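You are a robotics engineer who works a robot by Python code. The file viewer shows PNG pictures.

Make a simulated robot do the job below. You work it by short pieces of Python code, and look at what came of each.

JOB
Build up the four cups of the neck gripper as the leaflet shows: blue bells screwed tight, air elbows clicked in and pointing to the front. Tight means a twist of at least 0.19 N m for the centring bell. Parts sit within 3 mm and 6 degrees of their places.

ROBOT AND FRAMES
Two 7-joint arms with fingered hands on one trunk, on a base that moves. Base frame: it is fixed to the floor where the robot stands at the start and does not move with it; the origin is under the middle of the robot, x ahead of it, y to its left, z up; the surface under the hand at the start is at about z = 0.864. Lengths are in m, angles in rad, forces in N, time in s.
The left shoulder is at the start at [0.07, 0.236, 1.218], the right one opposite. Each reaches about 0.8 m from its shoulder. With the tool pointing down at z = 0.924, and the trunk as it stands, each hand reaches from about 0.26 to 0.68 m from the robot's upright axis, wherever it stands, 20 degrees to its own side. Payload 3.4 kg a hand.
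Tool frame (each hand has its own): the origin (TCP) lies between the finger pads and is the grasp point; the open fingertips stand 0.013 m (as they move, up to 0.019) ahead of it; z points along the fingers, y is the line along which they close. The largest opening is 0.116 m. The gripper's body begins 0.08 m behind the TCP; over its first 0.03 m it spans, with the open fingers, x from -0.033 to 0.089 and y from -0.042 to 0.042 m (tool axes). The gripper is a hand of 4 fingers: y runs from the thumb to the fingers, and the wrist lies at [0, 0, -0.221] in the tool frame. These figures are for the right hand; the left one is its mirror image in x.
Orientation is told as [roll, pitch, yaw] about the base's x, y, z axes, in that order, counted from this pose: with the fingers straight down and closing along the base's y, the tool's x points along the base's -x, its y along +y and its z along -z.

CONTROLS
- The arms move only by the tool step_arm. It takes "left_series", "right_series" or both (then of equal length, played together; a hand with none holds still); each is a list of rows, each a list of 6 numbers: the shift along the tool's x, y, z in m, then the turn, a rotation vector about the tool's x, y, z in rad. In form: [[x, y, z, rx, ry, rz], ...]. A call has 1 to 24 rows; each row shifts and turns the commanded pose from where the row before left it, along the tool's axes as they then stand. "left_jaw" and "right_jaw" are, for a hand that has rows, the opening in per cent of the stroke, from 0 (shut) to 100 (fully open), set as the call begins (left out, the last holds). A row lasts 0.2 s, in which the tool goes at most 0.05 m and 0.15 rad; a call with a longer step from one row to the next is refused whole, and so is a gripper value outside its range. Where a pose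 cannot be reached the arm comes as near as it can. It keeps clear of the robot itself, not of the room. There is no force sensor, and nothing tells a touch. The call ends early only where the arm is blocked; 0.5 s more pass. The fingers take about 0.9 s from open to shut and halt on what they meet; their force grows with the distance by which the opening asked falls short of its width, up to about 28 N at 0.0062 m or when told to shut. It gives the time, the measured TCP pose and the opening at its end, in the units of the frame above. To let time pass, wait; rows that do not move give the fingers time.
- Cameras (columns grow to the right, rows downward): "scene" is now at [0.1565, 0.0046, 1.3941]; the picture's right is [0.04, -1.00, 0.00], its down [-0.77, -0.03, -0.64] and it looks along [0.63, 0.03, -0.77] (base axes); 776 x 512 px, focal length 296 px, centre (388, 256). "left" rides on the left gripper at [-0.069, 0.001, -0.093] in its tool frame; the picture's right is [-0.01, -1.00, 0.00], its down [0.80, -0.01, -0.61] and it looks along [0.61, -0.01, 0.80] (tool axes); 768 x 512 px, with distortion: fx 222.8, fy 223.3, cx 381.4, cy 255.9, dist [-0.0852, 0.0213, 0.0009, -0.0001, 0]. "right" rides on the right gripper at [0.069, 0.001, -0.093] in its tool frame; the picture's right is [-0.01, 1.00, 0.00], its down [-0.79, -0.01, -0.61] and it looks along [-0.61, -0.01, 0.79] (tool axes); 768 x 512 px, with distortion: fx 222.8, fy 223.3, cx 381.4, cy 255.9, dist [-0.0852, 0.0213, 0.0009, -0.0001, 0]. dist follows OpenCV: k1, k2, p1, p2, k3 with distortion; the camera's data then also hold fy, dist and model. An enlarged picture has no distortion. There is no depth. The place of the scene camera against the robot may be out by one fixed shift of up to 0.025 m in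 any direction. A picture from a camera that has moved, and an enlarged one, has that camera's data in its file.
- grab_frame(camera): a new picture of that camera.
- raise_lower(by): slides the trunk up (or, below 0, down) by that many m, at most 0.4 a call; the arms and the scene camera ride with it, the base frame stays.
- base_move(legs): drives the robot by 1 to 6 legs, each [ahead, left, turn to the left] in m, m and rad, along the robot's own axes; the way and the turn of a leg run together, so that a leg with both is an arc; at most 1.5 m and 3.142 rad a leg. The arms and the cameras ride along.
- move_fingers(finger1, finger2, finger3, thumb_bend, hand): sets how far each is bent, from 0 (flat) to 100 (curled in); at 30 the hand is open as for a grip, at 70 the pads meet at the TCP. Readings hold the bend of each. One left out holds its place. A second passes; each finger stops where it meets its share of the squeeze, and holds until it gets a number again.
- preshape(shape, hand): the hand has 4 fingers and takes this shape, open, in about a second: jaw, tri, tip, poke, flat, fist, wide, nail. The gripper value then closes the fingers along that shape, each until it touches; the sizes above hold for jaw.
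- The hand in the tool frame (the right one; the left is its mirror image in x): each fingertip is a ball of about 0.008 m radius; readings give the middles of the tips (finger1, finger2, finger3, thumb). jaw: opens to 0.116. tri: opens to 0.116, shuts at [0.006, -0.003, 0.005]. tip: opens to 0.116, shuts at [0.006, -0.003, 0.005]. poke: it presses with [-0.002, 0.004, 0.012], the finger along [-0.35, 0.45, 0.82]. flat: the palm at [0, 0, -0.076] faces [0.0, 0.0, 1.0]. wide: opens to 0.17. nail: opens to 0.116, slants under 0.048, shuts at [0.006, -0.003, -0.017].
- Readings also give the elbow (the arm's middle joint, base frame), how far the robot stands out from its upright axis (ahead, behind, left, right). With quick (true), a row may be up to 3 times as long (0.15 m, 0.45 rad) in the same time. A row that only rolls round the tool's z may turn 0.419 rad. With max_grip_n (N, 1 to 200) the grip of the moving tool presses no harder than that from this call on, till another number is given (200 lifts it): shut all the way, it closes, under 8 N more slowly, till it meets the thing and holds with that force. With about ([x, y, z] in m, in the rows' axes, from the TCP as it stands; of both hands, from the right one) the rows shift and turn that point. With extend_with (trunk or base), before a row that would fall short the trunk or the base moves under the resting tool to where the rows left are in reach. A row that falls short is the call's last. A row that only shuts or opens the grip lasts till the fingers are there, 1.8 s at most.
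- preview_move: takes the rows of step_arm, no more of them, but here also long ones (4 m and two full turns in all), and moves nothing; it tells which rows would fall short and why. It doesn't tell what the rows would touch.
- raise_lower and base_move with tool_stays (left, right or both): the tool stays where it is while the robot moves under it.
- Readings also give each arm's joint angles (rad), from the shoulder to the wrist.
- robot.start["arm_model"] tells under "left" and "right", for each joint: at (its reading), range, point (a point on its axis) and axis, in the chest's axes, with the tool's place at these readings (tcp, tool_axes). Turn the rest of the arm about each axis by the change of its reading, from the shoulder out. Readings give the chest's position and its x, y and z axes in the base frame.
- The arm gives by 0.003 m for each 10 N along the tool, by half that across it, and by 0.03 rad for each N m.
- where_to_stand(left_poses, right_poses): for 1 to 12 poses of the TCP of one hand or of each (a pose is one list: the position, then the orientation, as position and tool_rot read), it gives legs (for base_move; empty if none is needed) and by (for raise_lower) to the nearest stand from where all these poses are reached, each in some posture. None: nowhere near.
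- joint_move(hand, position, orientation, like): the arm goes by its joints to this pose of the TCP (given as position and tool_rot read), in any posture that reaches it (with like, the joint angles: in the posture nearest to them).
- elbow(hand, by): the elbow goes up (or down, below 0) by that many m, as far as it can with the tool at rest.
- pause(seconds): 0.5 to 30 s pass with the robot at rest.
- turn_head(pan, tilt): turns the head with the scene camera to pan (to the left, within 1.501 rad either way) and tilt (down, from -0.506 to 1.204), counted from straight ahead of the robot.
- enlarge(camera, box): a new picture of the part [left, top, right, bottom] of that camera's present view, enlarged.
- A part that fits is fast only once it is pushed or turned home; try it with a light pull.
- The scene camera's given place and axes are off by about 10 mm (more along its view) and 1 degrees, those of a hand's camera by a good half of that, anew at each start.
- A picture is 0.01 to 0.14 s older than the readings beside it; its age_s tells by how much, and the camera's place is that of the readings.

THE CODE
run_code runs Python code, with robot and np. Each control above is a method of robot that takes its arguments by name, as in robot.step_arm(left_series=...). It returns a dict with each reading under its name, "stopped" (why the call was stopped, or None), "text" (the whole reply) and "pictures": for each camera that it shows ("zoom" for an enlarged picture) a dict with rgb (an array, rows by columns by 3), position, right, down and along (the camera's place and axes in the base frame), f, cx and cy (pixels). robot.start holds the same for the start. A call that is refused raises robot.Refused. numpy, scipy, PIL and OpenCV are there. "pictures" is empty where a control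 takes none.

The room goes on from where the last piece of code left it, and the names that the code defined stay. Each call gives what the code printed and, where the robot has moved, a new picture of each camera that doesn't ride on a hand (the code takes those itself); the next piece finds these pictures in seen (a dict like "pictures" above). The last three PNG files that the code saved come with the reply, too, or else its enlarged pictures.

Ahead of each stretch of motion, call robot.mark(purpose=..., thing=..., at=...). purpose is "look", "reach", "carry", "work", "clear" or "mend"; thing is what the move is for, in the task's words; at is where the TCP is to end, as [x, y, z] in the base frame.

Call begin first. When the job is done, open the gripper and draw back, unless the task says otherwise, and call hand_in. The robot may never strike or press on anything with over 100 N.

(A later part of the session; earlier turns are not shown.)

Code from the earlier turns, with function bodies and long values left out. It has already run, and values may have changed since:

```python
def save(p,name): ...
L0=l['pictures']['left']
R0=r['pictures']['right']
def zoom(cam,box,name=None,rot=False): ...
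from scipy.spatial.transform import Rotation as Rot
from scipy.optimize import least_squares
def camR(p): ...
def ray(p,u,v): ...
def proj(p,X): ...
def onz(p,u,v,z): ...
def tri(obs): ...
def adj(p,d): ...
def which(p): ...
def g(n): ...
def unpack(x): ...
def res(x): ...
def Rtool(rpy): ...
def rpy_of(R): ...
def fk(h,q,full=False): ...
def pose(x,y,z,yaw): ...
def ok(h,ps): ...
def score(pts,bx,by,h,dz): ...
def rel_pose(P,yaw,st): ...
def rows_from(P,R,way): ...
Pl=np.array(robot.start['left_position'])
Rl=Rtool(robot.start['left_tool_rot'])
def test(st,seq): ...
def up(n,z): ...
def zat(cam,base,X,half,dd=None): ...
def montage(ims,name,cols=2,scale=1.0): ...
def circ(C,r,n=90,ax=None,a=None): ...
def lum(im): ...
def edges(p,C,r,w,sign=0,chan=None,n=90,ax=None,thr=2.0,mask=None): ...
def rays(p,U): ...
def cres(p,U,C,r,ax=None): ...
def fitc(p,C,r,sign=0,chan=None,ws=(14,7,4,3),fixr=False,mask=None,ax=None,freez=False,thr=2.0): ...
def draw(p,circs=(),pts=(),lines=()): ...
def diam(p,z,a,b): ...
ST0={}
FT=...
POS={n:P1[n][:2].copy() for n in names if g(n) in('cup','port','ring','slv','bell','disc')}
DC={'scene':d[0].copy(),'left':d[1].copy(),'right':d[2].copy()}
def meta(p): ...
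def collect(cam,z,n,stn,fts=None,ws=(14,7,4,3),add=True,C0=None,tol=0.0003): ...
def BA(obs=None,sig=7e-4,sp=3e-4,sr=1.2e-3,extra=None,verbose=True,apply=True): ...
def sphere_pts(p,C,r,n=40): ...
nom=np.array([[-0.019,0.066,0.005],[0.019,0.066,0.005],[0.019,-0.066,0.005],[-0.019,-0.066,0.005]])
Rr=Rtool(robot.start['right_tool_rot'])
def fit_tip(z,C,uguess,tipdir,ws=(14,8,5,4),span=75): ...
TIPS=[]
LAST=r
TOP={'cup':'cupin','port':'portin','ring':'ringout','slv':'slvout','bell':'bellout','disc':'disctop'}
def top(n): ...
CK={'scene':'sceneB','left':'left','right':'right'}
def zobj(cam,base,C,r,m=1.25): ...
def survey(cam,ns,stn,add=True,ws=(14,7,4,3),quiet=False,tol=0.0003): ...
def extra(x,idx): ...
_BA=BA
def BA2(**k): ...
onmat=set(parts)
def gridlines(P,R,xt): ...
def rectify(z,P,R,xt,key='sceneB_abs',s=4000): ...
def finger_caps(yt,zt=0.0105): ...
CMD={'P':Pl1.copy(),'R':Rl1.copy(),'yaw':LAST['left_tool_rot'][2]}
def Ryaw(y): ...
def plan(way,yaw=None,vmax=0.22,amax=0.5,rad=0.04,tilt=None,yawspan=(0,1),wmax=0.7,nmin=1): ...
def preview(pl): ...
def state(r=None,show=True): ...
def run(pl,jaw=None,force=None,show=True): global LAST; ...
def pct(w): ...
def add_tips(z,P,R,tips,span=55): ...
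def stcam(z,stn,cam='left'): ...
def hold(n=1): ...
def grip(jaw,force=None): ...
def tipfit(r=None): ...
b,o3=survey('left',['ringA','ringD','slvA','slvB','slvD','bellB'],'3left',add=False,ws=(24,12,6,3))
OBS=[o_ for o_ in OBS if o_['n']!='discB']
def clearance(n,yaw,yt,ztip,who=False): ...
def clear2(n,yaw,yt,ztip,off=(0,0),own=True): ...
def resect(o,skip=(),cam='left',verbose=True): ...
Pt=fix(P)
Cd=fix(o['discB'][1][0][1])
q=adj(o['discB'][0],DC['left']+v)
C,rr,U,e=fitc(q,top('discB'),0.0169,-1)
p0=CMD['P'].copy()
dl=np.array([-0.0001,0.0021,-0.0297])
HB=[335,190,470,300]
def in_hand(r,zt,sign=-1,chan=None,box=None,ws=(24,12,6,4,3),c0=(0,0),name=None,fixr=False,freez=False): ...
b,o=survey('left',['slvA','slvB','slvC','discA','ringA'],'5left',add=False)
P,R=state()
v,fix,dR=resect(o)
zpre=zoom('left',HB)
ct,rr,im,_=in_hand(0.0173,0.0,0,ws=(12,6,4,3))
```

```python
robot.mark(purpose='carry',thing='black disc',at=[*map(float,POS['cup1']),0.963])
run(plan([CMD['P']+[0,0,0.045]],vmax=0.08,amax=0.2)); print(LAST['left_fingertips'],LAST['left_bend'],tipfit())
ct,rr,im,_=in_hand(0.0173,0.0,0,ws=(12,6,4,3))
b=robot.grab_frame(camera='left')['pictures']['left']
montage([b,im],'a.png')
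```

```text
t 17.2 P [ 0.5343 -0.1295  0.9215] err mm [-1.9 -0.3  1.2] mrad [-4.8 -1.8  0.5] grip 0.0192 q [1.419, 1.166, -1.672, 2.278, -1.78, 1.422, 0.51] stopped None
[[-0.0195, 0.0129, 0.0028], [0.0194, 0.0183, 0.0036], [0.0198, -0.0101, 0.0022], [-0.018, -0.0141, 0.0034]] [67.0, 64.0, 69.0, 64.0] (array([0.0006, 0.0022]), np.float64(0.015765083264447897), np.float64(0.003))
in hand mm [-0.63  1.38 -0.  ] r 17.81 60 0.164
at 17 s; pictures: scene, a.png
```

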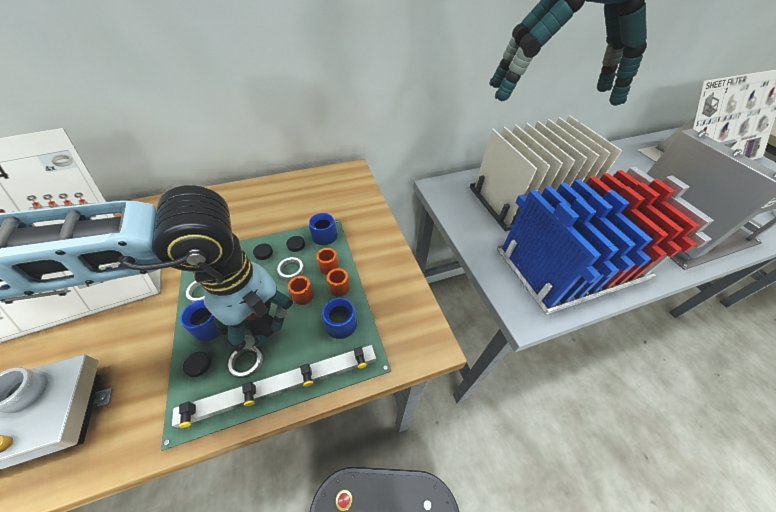

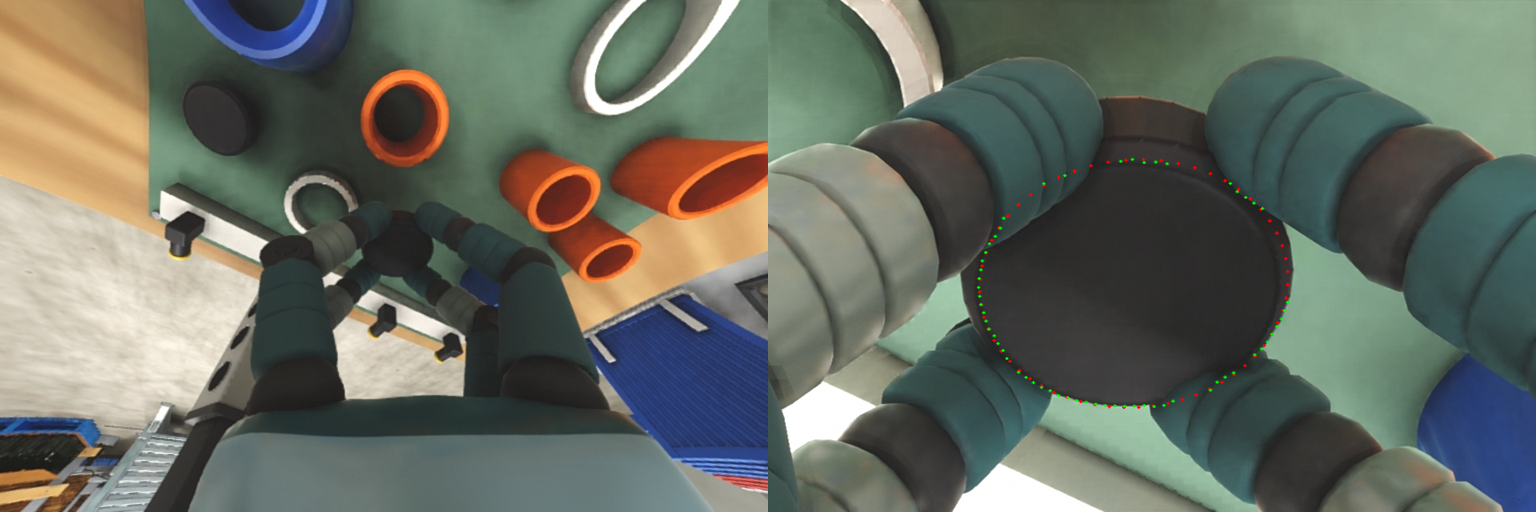

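```python
onmat.discard('discB')
pl=plan([[0.545,-0.11,0.985],[0.56,0.02,1.02],np.r_[POS['cup1'],1.03],np.r_[POS['cup1']+[0.001,0.001],0.995]],yaw=np.radians(90),wmax=0.73,vmax=0.2)
print(len(pl),preview(pl))
robot.mark(purpose='look',thing='neck gripper cups',at=[*map(float,CMD['P'])])
r=robot.turn_head(pan=1.0,tilt=0.82); LAST=r; print(r['clock'],r['left_fingertips'])
robot.mark(purpose='carry',thing='black disc',at=[*map(float,POS['cup1']),0.963])
run(pl); print(LAST['left_fingertips'],LAST['left_bend'],tipfit())
bar=['cup1','cup2','cup3','cup4','port1','port2','port3','port4']
b,o=survey('left',bar,'6left',add=False,ws=(20,10,5,3))
def gam(im,g_=0.55): return (255*(np.asarray(im['rgb'] if isinstance(im,dict) else im)/255.)**g_).astype('uint8')
zh=zoom('left',[310,160,490,300])
montage([b,gam(zh)],'a.png')
```

```text
12 every row is in reach
18.9 [[-0.0187, 0.0117, 0.0025], [0.0189, 0.0168, 0.0024], [0.0198, -0.0101, 0.0022], [-0.0198, -0.0145, 0.0026]]
t 21.9 P [0.5359 0.1918 0.9965] err mm [-3.   0.9  1.5] mrad [-7.   2.  -0.8] grip 0.0187 q [1.588, 2.194, -1.581, 2.155, -1.571, 1.576, 0.356] stopped None
[[-0.0187, 0.0117, 0.0025], [0.0183, 0.0162, 0.0027], [0.0193, -0.0099, 0.0037], [-0.0198, -0.0145, 0.0026]] [68.0, 65.0, 69.0, 64.0] (array([-0.0002,  0.0001]), np.float64(0.01517903308514042), np.float64(0.002875))
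cup1 left [('cupin', [1.4, 0.8], 0.15, 25, 0.07, False)]
cup2 left [('cupin', [1.5, 1.0], 0.04, 66, 0.03, True)]
port1 left [('portin', [1.3, 1.0], 0.03, 90, 0.01, True)]
port2 left [('portin', [1.4, 1.2], 0.03, 90, 0.01, True)]
at 22 s; pictures: scene, a.png
```

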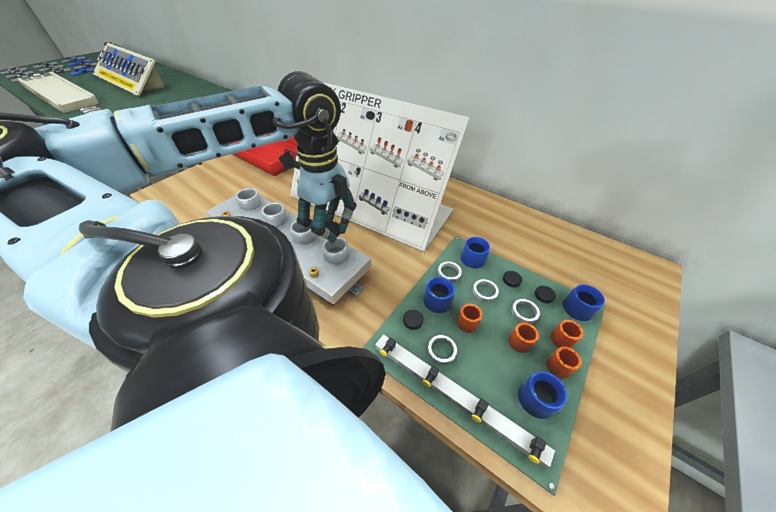

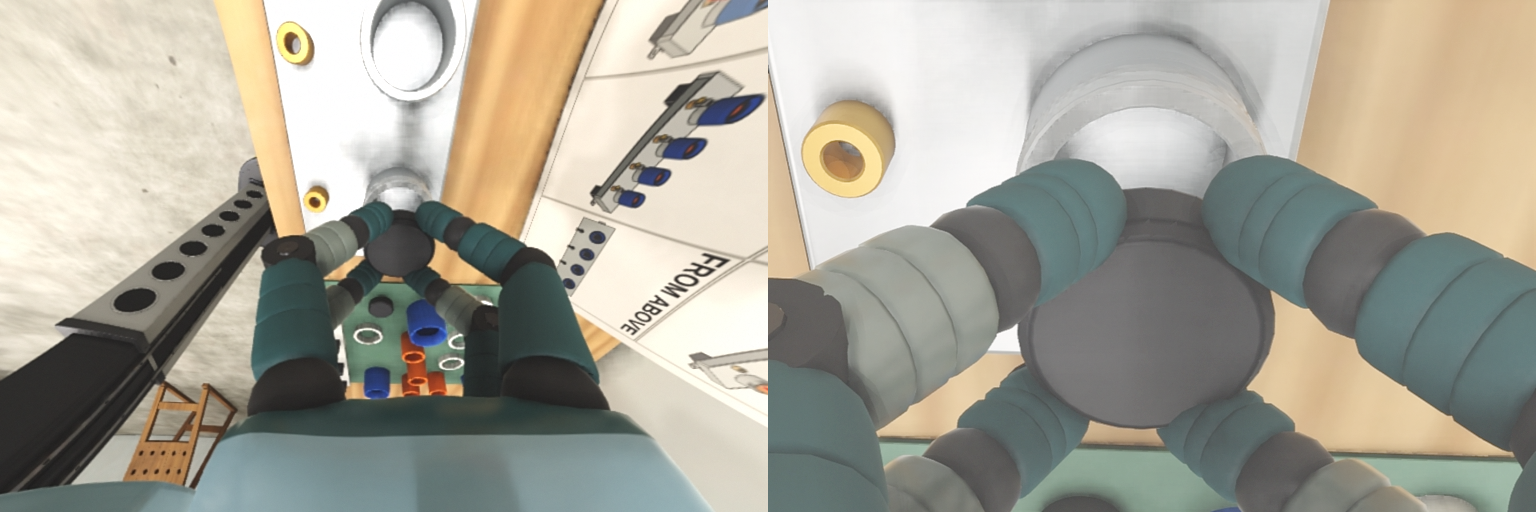

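```python
def toolcam(z):
    """the left camera of picture z, expressed in the tool frame"""
    P,R=state(show=False); q=adj(z,DC['left']); t=dict(q)
    t['position']=R.T@(q['position']-P); t['right'],t['down'],t['along']=(R.T@camR(q)).T; return t
def arcs(*rs):
    return lambda a: np.any([np.abs((a-c+180)%360-180)<=h for c,h in rs],0)
def fit_body(t,spec,C0,ws=(16,8,5,3),tiltsig=0.03,zsig=0.003,thr=1.0,img=None,sig=1e-4):
    """spec: (r, dz, arcs, sign, chan); returns centre at dz=0, tilt (rx,ry)"""
    t=dict(t)
    if img is not None: t['rgb']=img
    v=np.r_[C0,0,0].astype(float)
    def fr(v):
        A=Rot.from_rotvec([v[3],v[4],0]).as_matrix(); return v[:3],A
    for w in ws:
        C,A=fr(v); E=[]
        for r,dz,arc,sg,ch in spec:
            Cc=C+A@[0,0,dz]
            def mask(X,U,Cc=Cc,arc=arc): l=A.T@(X-Cc); return bool(arc(np.degrees(np.arctan2(l[1],l[0]))))
            E.append(edges(t,Cc,r,w,sg,ch,n=120,ax=A,mask=mask,thr=thr))
        def rs_(v):
            C,A=fr(v); return np.concatenate([cres(t,U,C+A@[0,0,dz],r,A)/sig for (r,dz,*_),U in zip(spec,E) if len(U)]+[v[3:]/tiltsig*2,[(v[2]-C0[2])/zsig*2]])
        s=least_squares(rs_,v,loss='cauchy',x_scale=[1e-3]*3+[0.03]*2); v=s.x
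    C,A=fr(v); e=np.abs(s.fun[:-3])*sig
    print('body mm',np.round(v[:3]*1e3,2),'tilt deg',np.round(np.degrees(v[3:]),1),'n',[len(U) for U in E],'med mm',round(np.median(e)*1e3,3))
    return C,A,draw(t,[(C+A@[0,0,dz],r,None,A) for r,dz,*_ in spec],np.vstack(E))
DISC=[(0.0197,0.0103,arcs((180,14)),0,None),(0.0197,0.0027,arcs((85,14),(-85,14),(0,20),(180,12)),0,None)]
zh=zoom('left',HB); t=toolcam(zh)
Cd,Ad,im=fit_body(t,DISC,[0,0.001,0.0],img=gam(zh))
FT['portout'][1]=0.0085
P,R=state()
for n,(z,rs) in o.items():
    for f,C,rr,U,e,good in rs:
        if good: OBS.append(dict(cam='left',stn='6left',p=meta(z),U=U[::4],n=n,f=f))
b,o_m=survey('left',['discA','ringA','bellA','bellB','slvA','ringD','ringB'],'6left',add=False)
v,fix,dR=resect(o); print('true-read',(fix(P)-P)*1e3,Rot.from_matrix(dR).as_rotvec()*1e3)
print('disc bottom - cup',(fix(P+R@(Cd+Ad@[0,0,0.013]))-top('cup1'))*1e3)
montage([im,draw(adj(o['cup1'][0],DC['left']+v),[(top('cup1'),0.02107),(top('cup1'),0.025)])],'a.png')
```

```text
body mm [-3.78  2.08 -4.75] tilt deg [ 9.7 -3.7] n [1, 34] med mm 0.059
t 21.9 P [0.5359 0.1918 0.9965] err mm [-3.   0.9  1.5] mrad [-7.   2.  -0.8] grip 0.0187 q [1.588, 2.194, -1.581, 2.155, -1.571, 1.576, 0.356] stopped None
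discA left [('disctop', [1.3, 0.3], -0.04, 90, 0.07, True)]
ringA left [('ringout', [0.2, 0.6], 0.14, 90, 0.1, True), ('ringin', [0.3, 0.6], -0.02, 90, 0.06, True)]
bellA left [('bellout', [1.5, 0.2], 0.06, 88, 0.04, True)]
bellB left [('bellout', [1.2, -0.7], 0.44, 68, 0.1, False)]
slvA left [('slvout', [1.5, -0.2], 0.12, 69, 0.09, True)]
ringD left [('ringout', [1.6, -0.2], 0.21, 87, 0.13, False), ('ringin', [1.6, -0.2], -0.13, 90, 0.12, True)]
ringB left [('ringout', [1.8, 0.3], -0.04, 18, 0.05, False), ('ringin', [-1.0, 0.9], 0.64, 19, 0.19, False)]
true-read [-1.3795 -0.9456 -0.2481] [-1.2192  0.5022  1.1779]
disc bottom - cup [-3.2676  5.5236 39.0576]
at 22 s; pictures: a.png
```

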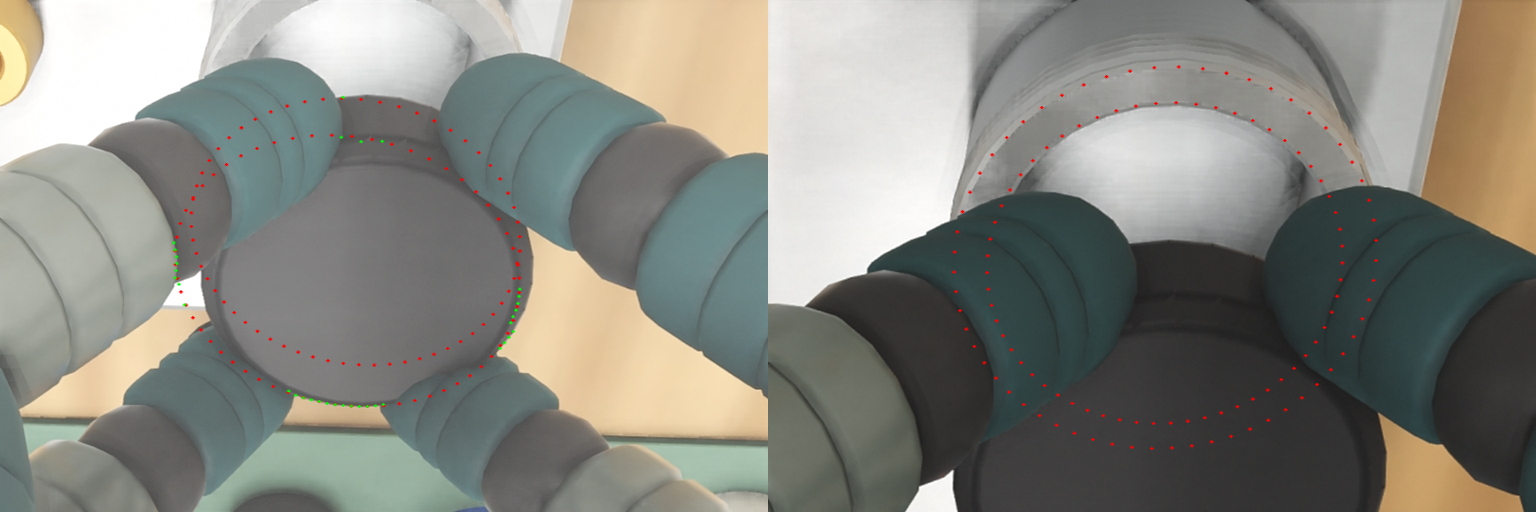

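```python
def ptfit(t,pts,C0):
    """pts: (r,dz,u,v) points on circles"""
    def rs_(v):
        A=Rot.from_rotvec([v[3],v[4],0]).as_matrix()
        return np.r_[[cres(t,np.array([[u,w]],float),v[:3]+A@[0,0,dz],r,A)[0]/1e-4 for r,dz,u,w in pts],v[3:]/0.03]
    return least_squares(rs_,np.r_[C0,0,0.],x_scale=[1e-3]*3+[0.03]*2).x
tp=dict(t);tp['rgb']=zpre['rgb']
print(ptfit(tp,[(0.0197,0.0103,380,92),(0.0197,0.0027,380,132),(0.0197,0.0027,216,265),(0.0197,0.0027,543,275),(0.0197,0.0027,378,399)],[0,0,0]))
v0=ptfit(t,[(0.0197,0.0103,370,96),(0.0197,0.0027,370,137),(0.0197,0.0027,201,270),(0.0197,0.0027,533,275),(0.0197,0.0027,368,405)],[0,0,0]);print(v0)
DISC=[(0.0197,0.0103,arcs((180,14)),1,None),(0.0197,0.0027,arcs((80,14),(-80,14),(0,20)),1,None)]
Cd,Ad,im=fit_body(t,DISC,v0[:3],img=gam(zh),ws=(6,4,3),thr=3)
Cp,Ap,im2=fit_body(tp,[(0.0197,0.0103,arcs((180,25)),0,None),(0.0197,0.0027,arcs((70,24),(-70,24),(0,40)),1,None),(0.0197,0.0027,arcs((180,50)),0,None)],[0,-0.001,-0.001],img=gam(zpre),ws=(8,4,3),thr=1)
print('disc bottom - cup',(fix(P+R@(Cd+Ad@[0,0,0.013]))-top('cup1'))*1e3)
montage([im,im2],'a.png')
```

```text
[-0.0031 -0.0035 -0.0021 -0.1239 -0.0312]
[-0.0032 -0.0019 -0.0035 -0.1225 -0.0332]
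body mm [-2.43 -1.41 -0.86] tilt deg [0.4 3.4] n [9, 29] med mm 0.026
body mm [ 1.2  -1.06  0.51] tilt deg [1.1 0.9] n [0, 43, 21] med mm 0.071
disc bottom - cup [-1.896   2.5438 34.9939]
at 22 s; pictures: a.png
```

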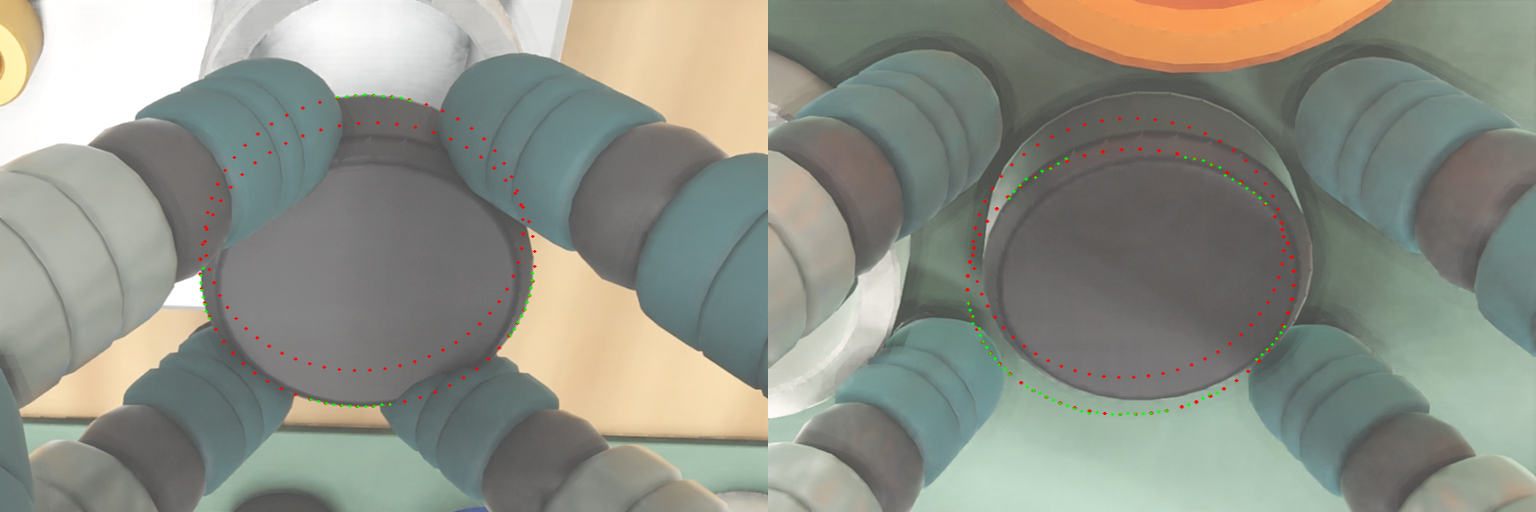

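```python
pp=[(2,380,92),(2,300,108),(2,460,113),(1,380,132),(1,300,149),(1,460,153),(1,216,270),(1,543,280),(1,378,399),(1,270,366),(1,500,362)]
def rs_(v):
    dz={1:v[4],2:v[5]}
    return np.r_[[cres(tp,np.array([[u,w]],float),np.r_[v[:2],v[2]+dz[k]],v[3])[0]/1e-4 for k,u,w in pp],(v[2]+v[4]-0.002)/5e-4,(v[3]-0.0197)/1e-4,(v[4]-0.002)/1e-5]
s=least_squares(rs_,[0,0,0,0.0197,0.002,0.011],x_scale=1e-3);print(s.x,np.round(s.fun,1))
r_,d1,d2=s.x[3:]
DISC=[(r_,d2,arcs((180,14)),1,None),(r_,d1,arcs((78,14),(-78,14),(0,20)),1,None)]
v0=ptfit(t,[(r_,d2,370,96),(r_,d1,370,137),(r_,d1,201,275),(r_,d1,533,280),(r_,d1,368,405)],[0,0,0]);print(v0)
Cd,Ad,im=fit_body(t,DISC,v0[:3],img=gam(zh),ws=(6,4,3),thr=3)
print('disc bottom - cup',(fix(P+R@(Cd+Ad@[0,0,0.012]))-top('cup1'))*1e3)
im2=draw(dict(tp,rgb=gam(zpre)),[(s.x[:3]+[0,0,d1],r_),(s.x[:3]+[0,0,d2],r_)])
montage([im,im2],'a.png')
```

```text
[-0.0015 -0.003   0.0005  0.0195  0.002   0.0122] [-0.4  3.2 -3.3  1.4  4.5 -6.3 -0.3 -0.5 -2.3 -5.   7.4  0.9 -1.8  0. ]
[-0.0015 -0.0014 -0.0006  0.0126 -0.0048]
body mm [-1.51 -1.36 -0.59] tilt deg [0.6 0. ] n [9, 29] med mm 0.029
disc bottom - cup [-1.9078  2.3828 35.7041]
at 22 s; pictures: a.png
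```

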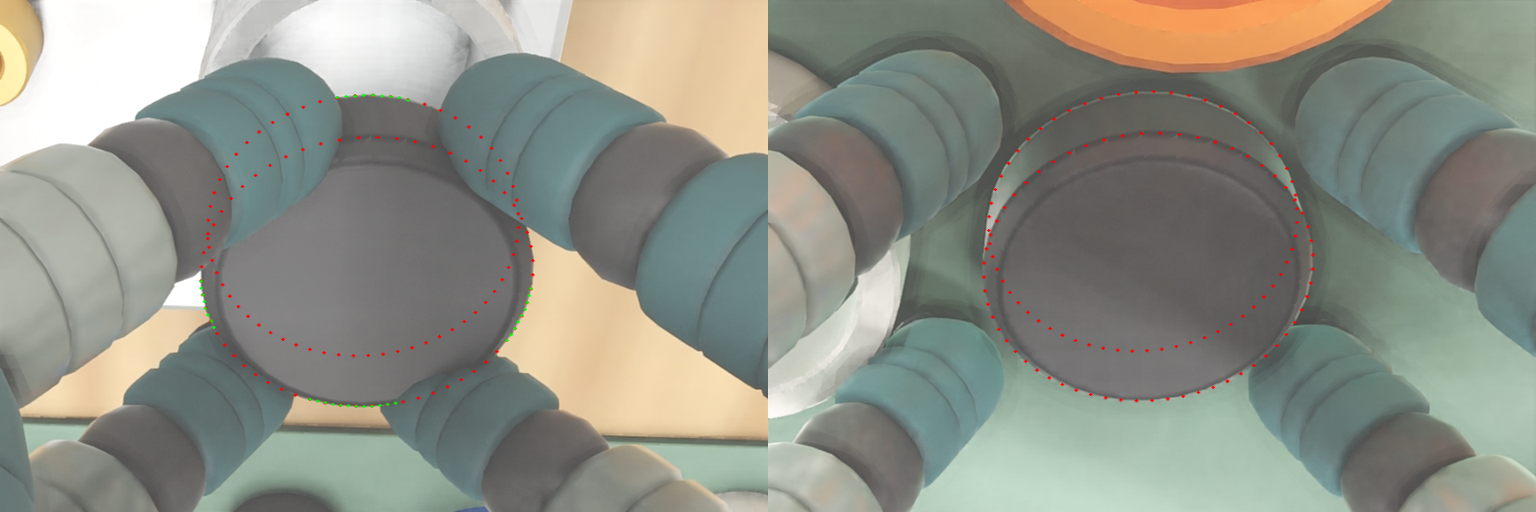

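```python
print('mount at start',Rl.T@(L0['position']-Pl), Rl.T@camR(L0))
P,R=state(); print('mount now',R.T@(zh['position']-P),R.T@camR(zh))
r=robot.grab_frame(camera='left'); print(r.keys()); print(r['pictures']['left']['position'],zh['position'],o['cup2'][0]['position'],b['position'])
```

```text
mount at start [-0.0691  0.0005 -0.094 ] [[-0.0064  0.7934  0.6087]
 [-1.     -0.0059 -0.0028]
 [ 0.0014 -0.6087  0.7934]]
t 21.9 P [0.5359 0.1918 0.9965] err mm [-3.   0.9  1.5] mrad [-7.   2.  -0.8] grip 0.0187 q [1.588, 2.194, -1.581, 2.155, -1.571, 1.576, 0.356] stopped None
mount now [-0.0702 -0.0006 -0.0935] [[-0.0093  0.7945  0.6072]
 [-1.     -0.0066 -0.0066]
 [-0.0012 -0.6073  0.7945]]
dict_keys(['stopped', 'text', 'taken', 'pictures'])
[0.5367 0.2627 1.0895] [0.5367 0.2627 1.0895] [0.5367 0.2627 1.0895] [0.5367 0.2627 1.0895]
at 22 s; pictures: none, as the robot has not moved
```

```python
def ortho(M): U,_,Vt=np.linalg.svd(M); return U@Vt
MP=np.array([-0.0692,0.0006,-0.0932]); MR=ortho(np.array([[-0.008,0.795,0.6065],[-1,-0.0063,-0.005],[0,-0.6065,0.795]]))
MPr=MP*[-1,1,1]; MRr=ortho(Rr.T@camR(R0))
def tool_of(p,MP_=None,MR_=None):
    R=camR(p)@(MR if MR_ is None else MR_).T; return np.array(p['position'])-R@(MP if MP_ is None else MP_),R
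def toolcam(z):
    t=dict(z); t['position']=MP.copy(); t['right'],t['down'],t['along']=MR.T; return adj(t,DC['left'])
tl=[nom[0],nom[1],nom[3],nom[2]]; tl2=[[-0.019,0.0262,0.005],[0.019,0.0262,0.005],[0.019,-0.0258,0.005],[-0.019,-0.0258,0.005]]
li=[i for i,tp_ in enumerate(TIPS) if tp_[0]=='left']
for i,tt in zip(li,tl+tl2):
    cam,p,C,uc,_=TIPS[i]; P_,R_=tool_of(p); TIPS[i]=(cam,p,P_+R_@np.array(tt),uc,None)
TIPS=[t_ for t_ in TIPS if t_[0]=='left']+[t_ for t_ in TIPS if t_[0]!='left']
def addobs(o,stn,skip=()):
    for n,(z,rs) in o.items():
        if n in skip: continue
        for f,C,rr,U,e,good in rs:
            if good: OBS.append(dict(cam='left',stn=stn,p=meta(z),U=U[::4],n=n,f=f))
addobs(o_m,'6left',skip=['ringA']); addobs(o3,'3left')
def extra(x,idx):
    r=[]
    for cam,p,C,uc,_ in TIPS:
        if ('c',cam) not in idx: continue
        q=adj(p,x[idx['c',cam]]); o,dr=ray(q,*uc); r+=list(np.cross(C-o,dr)/(0.0005 if cam=='left' else 0.0015))
    return r
def BA2(**k): return _BA(extra=extra,sp=8e-4,sr=1.8e-3,**k)
x,idx,sd=BA2(); print(np.round(np.linalg.norm(np.reshape(extra(x,idx),(-1,3)),axis=1),1))
for k in idx:
    if k[0]=='s': print(k,x[idx[k]]*1e3)
t=toolcam(zh); tp=toolcam(zpre)
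s=least_squares(rs_,[0,0,0,0.0197,0.002,0.011],x_scale=1e-3);print('pre',s.x)
Cd,Ad,im=fit_body(t,DISC,ptfit(t,[(r_,d2,370,96),(r_,d1,370,137),(r_,d1,201,275),(r_,d1,533,280),(r_,d1,368,405)],[0,0,0])[:3],img=gam(zh),ws=(6,4,3),thr=3)
def true_tool(o,skip=()):
    v,fix,dR=resect(o,skip); p=next(iter(o.values()))[0]; P,R=tool_of(p); return fix(P),dR@R,v
Pt,Rt,v=true_tool(o); print(Pt,rpy_of(Rt),'vs cmd',(Pt-CMD['P'])*1e3,Rot.from_matrix(Rt@CMD['R'].T).as_rotvec()*1e3)
print('disc bottom - cup',(Pt+Rt@(Cd+Ad@[0,0,0.012])-top('cup1'))*1e3,[ (n,POS[n]) for n in bar])
```

```text
left [-0.0097  0.0004 -0.0034 -0.0007 -0.0047 -0.0102] +- [0.0003 0.0002 0.0004 0.0009 0.0013 0.0014]
right [-0.0018  0.0014  0.0008 -0.0022  0.0024  0.0002] +- [0.0007 0.0007 0.0008 0.0019 0.0021 0.0022]
scene [-0.0148  0.0164  0.0198 -0.0097  0.0119 -0.0139] +- [0.0011 0.0008 0.0009 0.0018 0.0021 0.0018]
sceneB [ 0.0017  0.0023 -0.0018  0.0005  0.0031  0.0022] +- [0.0011 0.0011 0.0011 0.0019 0.0022 0.0022]
z {'bell': (0.9105, 0.0006), 'cup': (0.9495, 0.0006), 'disc': (0.8771, 0.0006), 'port': (0.9324, 0.0006), 'ring': (0.8748, 0.0006), 'slv': (0.9042, 0.0006)}
r {'bellout': 0.0271, 'cupin': 0.02106, 'disctop': 0.01698, 'portin': 0.00487, 'ringin': 0.02032, 'ringout': 0.02538, 'slvout': 0.0197}
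odo [0.0003 0.0003 0.0006] rms mrad 0.155 worst [('3left', 'ringD', 'ringout', 0.46), ('3left', 'ringA', 'ringin', 0.49), ('3left', 'ringA', 'ringout', 0.63)]
[0.3 1.4 1.5 0.7 0.7 0.9 1.3 0.6 0.1 0.4 0.  0.4 0.5 0.5 0.3 0.3 0.2 0.3 0.3 0. ]
('s', '0left') [ 0.0003 -0.206  -0.0899  0.6751 -0.0614 -1.0118]
('s', '0right') [-0.0254 -0.2925  0.0778  0.0809  0.1916  0.0233]
('s', '0scene') [-0.0445  0.0172  0.011  -0.1556 -0.1065  0.4132]
('s', '1left') [ 0.0423 -0.4466 -0.1179 -0.452   0.3599 -0.2187]
('s', '1scene') [ 0.0673  0.0916 -0.0709  0.0312  0.2075  0.1448]
('s', '2left') [-0.2858 -0.4017 -0.9428  0.7078 -0.0672  0.8479]
('s', '3left') [ 0.7169  0.7115  0.1601 -0.4068 -0.4231  1.5037]
('s', '6left') [-0.7442 -0.2699  0.1963  0.2319 -0.0065 -0.6122]
pre [ 0.0002 -0.001   0.0005  0.0195  0.002   0.0122]
body mm [ 0.22  0.64 -0.51] tilt deg [0.5 0. ] n [9, 28] med mm 0.027
[0.5365 0.1929 0.9965] [0.001  0.0079 1.5719] vs cmd [-2.3854  2.0277  1.5463] [-7.9294  1.0188  1.0597]
disc bottom - cup [-1.9471  2.2892 35.5633] [('cup1', array([0.5379, 0.1903])), ('cup2', array([0.5397, 0.2851])), ('cup3', array([0.5414, 0.3799])), ('cup4', array([0.5431, 0.4748])), ('port1', array([0.4737, 0.1914])), ('port2', array([0.4755, 0.2863])), ('port3', array([0.4772, 0.3812])), ('port4', array([0.4789, 0.4762]))]
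at 22 s; pictures: none, as the robot has not moved
```

```python
def cur_tilt(): return Rot.from_matrix(CMD['R']@Ryaw(CMD['yaw']).T).as_rotvec()
TILT=np.array([0.007,-0.001,0])
bot=Pt+Rt@(Cd+Ad@[0,0,0.0125]); dl=top('cup1')+[0,0,0.003]-bot
p0=CMD['P'].copy(); run(plan([p0+[dl[0],dl[1],dl[2]*0.6],p0+dl],vmax=0.06,amax=0.15,rad=0.008,tilt=TILT))
b,o=survey('left',bar+['discA','bellA'],'7left',add=False,ws=(16,8,4,3))
Pt,Rt,v=true_tool(o); print(Pt,rpy_of(Rt),'vs cmd',(Pt-CMD['P'])*1e3)
zh=zoom('left',HB); t=toolcam(zh); Cd,Ad,im=fit_body(t,DISC,Cd,img=gam(zh),ws=(6,4,3),thr=3)
print('disc bottom - cup',(Pt+Rt@(Cd+Ad@[0,0,0.0125])-top('cup1'))*1e3)
zz=zoom('left',[310,160,490,300])
def zscene(C,half=42):
    b=robot.grab_frame(camera='scene')['pictures']['scene']; return zobj('scene',b,C,0.02)
montage([im,draw(adj(zz,DC['left']+v),[(top('cup1'),0.02107),(top('cup1'),0.025)]),zscene(top('cup1')),b],'a.png')
```

```text
t 23.6 P [0.5389 0.1891 0.9615] err mm [-1.9  0.5 -1.4] mrad [ 3.  -4.  -0.8] grip 0.0193 q [1.566, 2.175, -1.676, 2.155, -1.637, 1.475, 0.377] stopped None
cup1 left [('cupin', [0.4, -0.4], 0.31, 9, 0.06, False)]
port1 left [('portin', [-1.3, -1.3], -0.47, 88, 0.09, False)]
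port2 left [('portin', [-1.2, -0.7], -0.35, 62, 0.07, False)]
discA left [('disctop', [-1.1, -3.6], 0.07, 90, 0.06, True)]
bellA left [('bellout', [-0.2, -4.3], 0.33, 88, 0.05, False)]
[0.539  0.1915 0.9632] [-0.004  -0.0065  1.5723] vs cmd [-1.8573  2.9112  0.2146]
body mm [ 0.26  0.66 -0.84] tilt deg [0.4 0.6] n [9, 28] med mm 0.025
disc bottom - cup [0.5655 0.9035 1.9892]
at 24 s; pictures: scene, a.png
```

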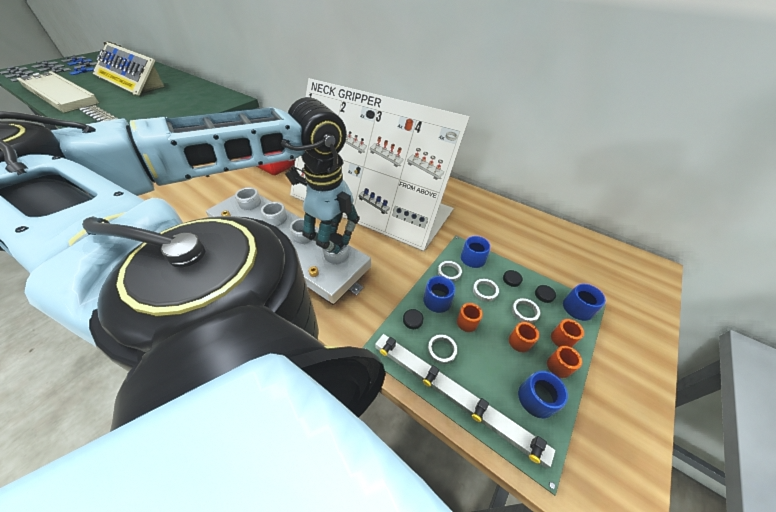

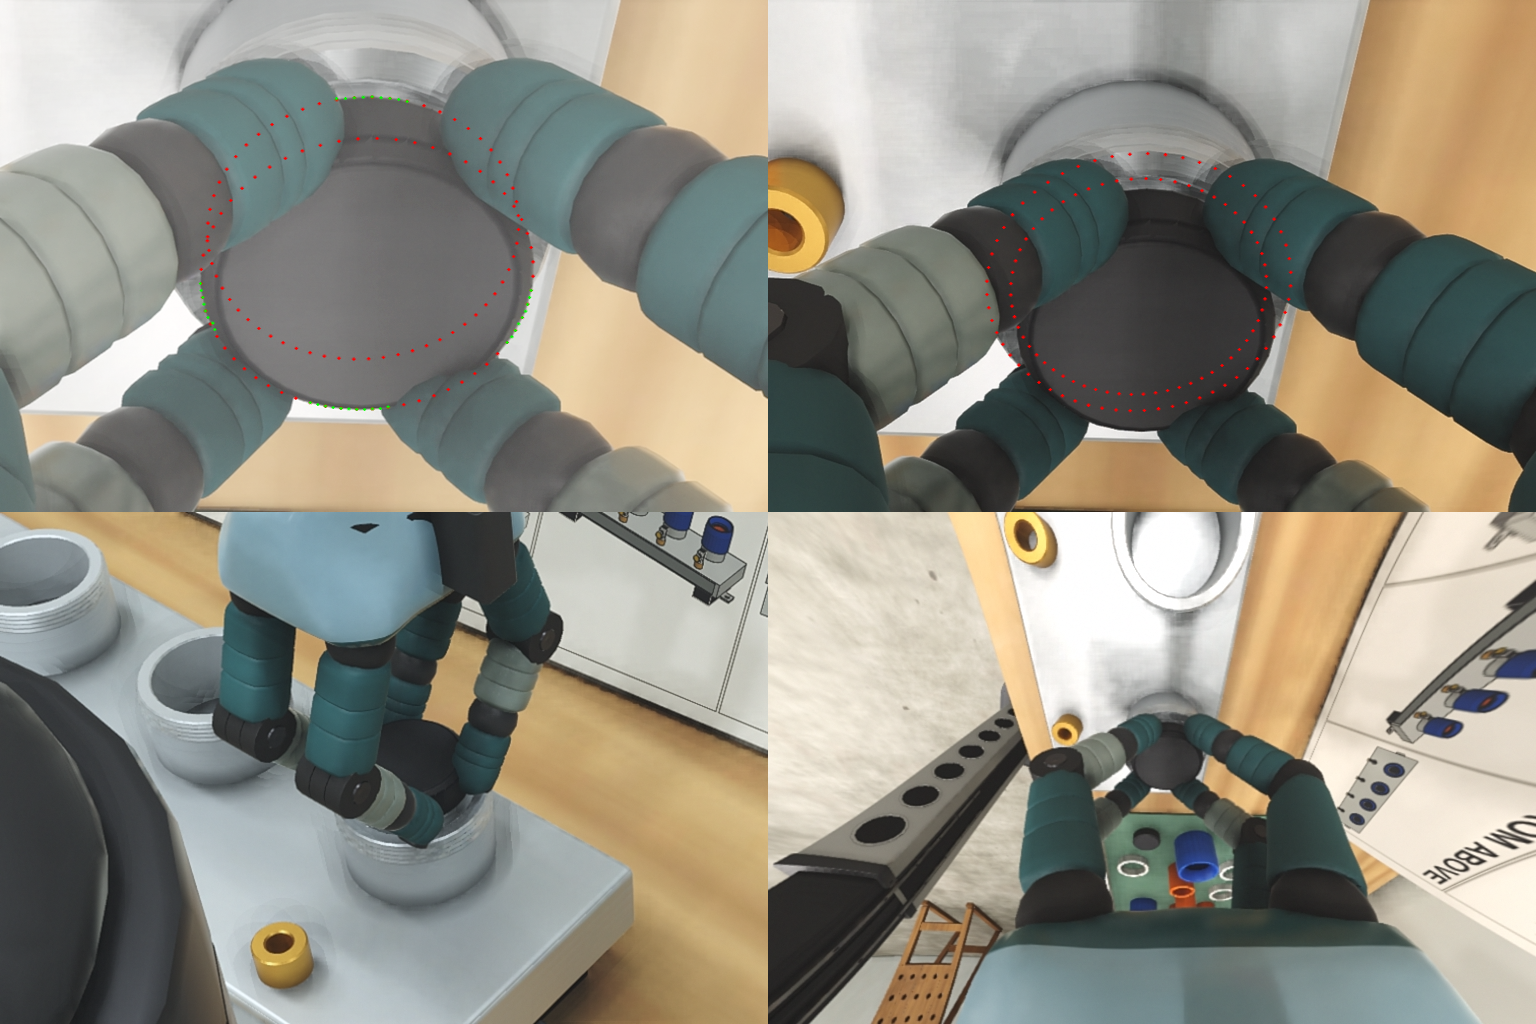

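```python
def facing(q,C,s,lim=0.25):
    h=np.array(C[:2])-np.array(q['position'][:2]); h/=np.linalg.norm(h)
    return lambda X,U: s*np.dot((X[:2]-C[:2])/np.linalg.norm(X[:2]-C[:2]),h)>lim
YEL=[1,0,-1]
for n in('port2','port3','port4'):
    z=ST0[n][0][1]; q=adj(z,DC['left']); C,rr,U,e=fitc(q,top(n),0.00487,1,ws=(10,4,3))
    for zz_,s_ in((C[2]-0.0006,1),(0.9185,-1)):
        Cc=np.r_[C[:2],zz_]; U=edges(q,Cc,0.009,8,-1,YEL,mask=facing(q,Cc,s_),thr=5)
        s=least_squares(lambda v:cres(q,U,np.r_[C[:2],v[1]],v[0])/1e-4,[0.009,zz_],loss='cauchy',x_scale=1e-3); print(n,s_,s.x,s.x[1]-C[2],len(U))
montage([o['port1'][0],o['port2'][0],zoom('left',[310,0,500,120]),zoom('left',[310,150,490,240])],'a.png')
```

```text
port2 1 [0.0088 0.9321] -0.0003442416170923446 38
port2 -1 [0.0089 0.9203] -0.012156223446842085 38
port3 1 [0.0087 0.932 ] -0.0004095157242991476 38
port3 -1 [0.0089 0.9201] -0.012392694254554693 38
port4 1 [0.0087 0.9321] -0.0003668456738712411 38
port4 -1 [0.009  0.9201] -0.012373418459731056 38
at 24 s; pictures: a.png
```

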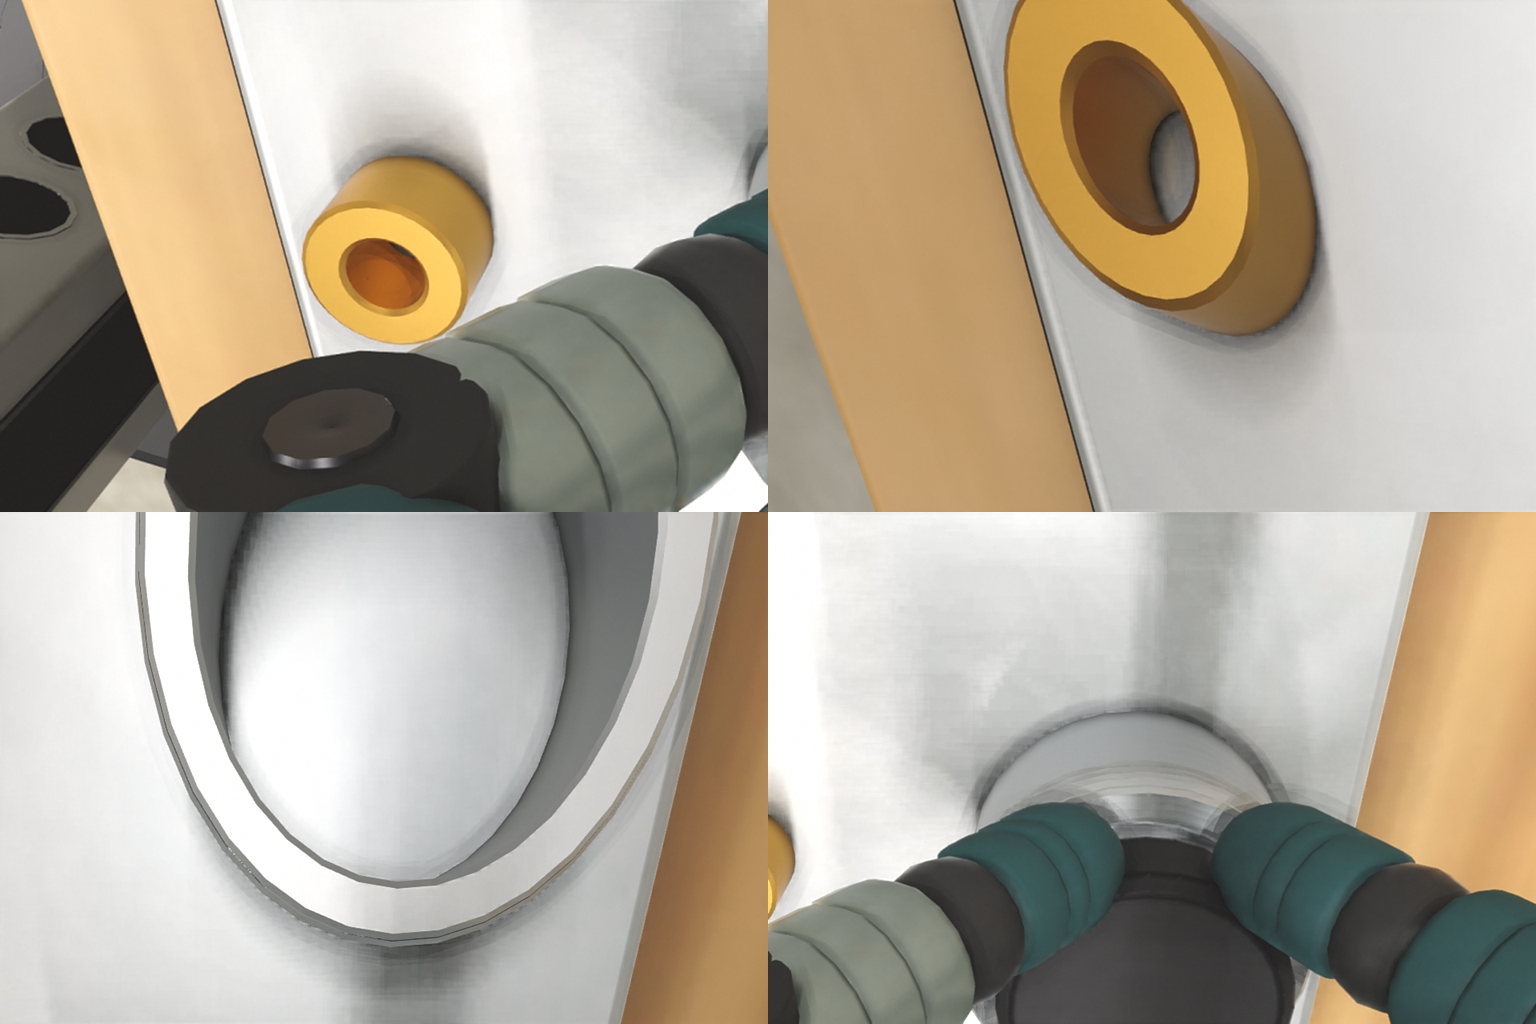

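```python
HELD=[]   # spheres (centre in tool frame, radius) of the held part
def hand_spheres():
    S=[]
    for tx,ty,tz in LAST['left_fingertips']:
        sg=np.sign(ty) if abs(ty)>1e-4 else 1
        caps=finger_caps(abs(ty),tz); caps=[(np.array([0.027,-0.079]),0.013)]+caps
        for (a,ra),(b_,rb) in zip(caps[:-1],caps[1:]):
            for u in(0,0.5,1):
                p=a+(b_-a)*u; S.append((np.array([tx,sg*p[0],p[1]]),ra+(rb-ra)*u+0.0025))
    return S+HELD
def occl_fn(z):
    t=toolcam(z); S=hand_spheres(); o=t['position']; Cs=np.array([c-o for c,r in S]); rs=np.array([r for c,r in S]); Dn=np.linalg.norm(Cs,axis=1); cosr=np.sqrt(np.clip(1-(rs/Dn)**2,0,1)); Cs/=Dn[:,None]
    def free(U):
        dd=rays(t,U)[0]; dd/=np.linalg.norm(dd)
        return not np.any(Cs@dd>cosr) and dd[2]>0.27
    return free
def feats(n):
    k=g(n); C=top(n)
    if k=='port': return [([(0.0088,-0.0004)],-1,YEL,1),([(0.0089,-0.0123)],-1,YEL,-1),([(0.00487,0),(0.0042,-0.0007)],1,None,0)]
    if k=='cup': return [([(FT['cupin'][1],0),(0.0204,-0.0007)],1,None,0)]
    if k=='ring': return [([(FT['ringout'][1],0)],-1,None,0),([(FT['ringin'][1],0)],1,None,0)]
    if k=='slv': return [([(FT['slvout'][1],0)],-1,[1,0,-1],0)]
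    if k=='bell': return [([(FT['bellout'][1],0)],-1,[0,0,1],0)]
    if k=='disc': return [([(FT['disctop'][1],0),(0.0175,0)],-1,None,0)]
def zvis(base,C,r):
    """enlarged picture of the part of a circle that is in view"""
    q=adj(base,DC['left']); X=circ(C,r*1.2,36); c=(X-q['position'])@camR(q); k=(c[:,2]>0.02)&(np.hypot(c[:,0],c[:,1])<2.1*c[:,2])
    if k.sum()<10: return None
    U=proj(q,X[k]); U=U[(U[:,0]>0)&(U[:,0]<768)&(U[:,1]>0)&(U[:,1]<395)]
    if len(U)<10: return None
    lo=U.min(0)-6;hi=U.max(0)+6;c=(lo+hi)/2; half=min(max(42,(hi[1]-lo[1])/2,(hi[0]-lo[0])/3),255)
    b=np.array([c[0]-half*1.5,c[1]-half,c[0]+half*1.5,c[1]+half])
    b[[0,2]]+=max(0,-b[0])-max(0,b[2]-768); b[[1,3]]+=max(0,-b[1])-max(0,b[3]-512)
    return zoom('left',[int(np.clip(round(t),0,lim)) for t,lim in zip(b,(768,512,768,512))])
def locate(ns,ws=(0.003,0.0015,0.0008,0.0005),name=None,verbose=True):
    base=robot.grab_frame(camera='left')['pictures']['left']; Z={}
    for n in ns:
        z=zvis(base,top(n),{'port':0.012}.get(g(n),FT[TOP[g(n)]][1]))
        if z is not None: Z[n]=(z,occl_fn(z))
    v=np.zeros(6)
    for w in ws:
        E=[]
        for n,(z,free) in Z.items():
            q=adj(z,DC['left']+v); C=top(n); D=np.linalg.norm(C-q['position']); wp=max(3,w/D*q['f'])
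            for alts,sg,ch,fc in feats(n):
                r,dz=alts[0]; Cc=C+[0,0,dz]; fm=facing(q,Cc,fc) if fc else None
                if len(alts)>1 and w>0.002 and g(n)=='port': continue
                U=edges(q,Cc,r,wp,sg,ch,n=60,thr=2.5,mask=lambda X,U:(fm is None or fm(X,U)) and free(U))
                if len(U)>3: E.append((n,meta(z),U,C,alts,D))
        def rs_(v):
            r=[]
            for n,p,U,C,alts,D in E:
                q=adj(p,DC['left']+v); e=np.array([cres(q,U,C+[0,0,dz],rr) for rr,dz in alts]); r.append(e[np.argmin(np.abs(e),0),np.arange(len(U))]/D/1.2e-3)
            return np.concatenate(r+[v/np.r_[[1e-3]*3,[2.5e-3]*3]])
        s=least_squares(rs_,v,loss='cauchy',x_scale=1e-3); v=s.x
    p=adj(base,DC['left']+v); t=toolcam(base); R=camR(p)@camR(t).T; P=p['position']-R@t['position']
    i=0;rep={}
    for n,pp_,U,C,alts,D in E:
        e=np.abs(s.fun[i:i+len(U)])*D*1.2; i+=len(U); rep.setdefault(n,[]).append((int((e<0.2).sum()),len(U)))
    if verbose: print('locate',rep,'P',P,'true-cmd mm',np.round((P-CMD['P'])*1e3,2),'tilt mrad',np.round(Rot.from_matrix(R@Ryaw(CMD['yaw']).T).as_rotvec()*1e3,1))
    ims=[draw(adj(z,DC['left']+v),[(top(n)+[0,0,a[0][1]],a[0][0]) for a,*_ in feats(n)],np.vstack([np.zeros((0,2))]+[U for m,_,U,*__ in E if m==n])) for n,(z,f) in Z.items()]
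    if name and ims: montage(ims[:6],name,cols=3 if len(ims)>4 else 2,scale=0.66 if len(ims)>4 else 1)
    LOC.update(P=P,R=R,v=v,base=base,Z=Z,E=E)
    return P,R
LOC={}
HELD[:]=[(np.array([0,0,0.006]),0.0215)]
Pt,Rt=locate(['cup1','cup2','port1','port2'],name='a.png')
print('disc bottom - cup',(Pt+Rt@(Cd+Ad@[0,0,0.0125])-top('cup1'))*1e3)
```

```text
locate {'cup2': [(33, 33)], 'port1': [(11, 11), (25, 25), (47, 47)], 'port2': [(16, 16), (25, 25), (60, 60)]} P [0.5393 0.1908 0.9626] true-cmd mm [-1.55  2.17 -0.36] tilt mrad [ 5.5 -2.1  0.5]
disc bottom - cup [0.8505 0.1517 1.4143]
at 24 s; pictures: a.png
```

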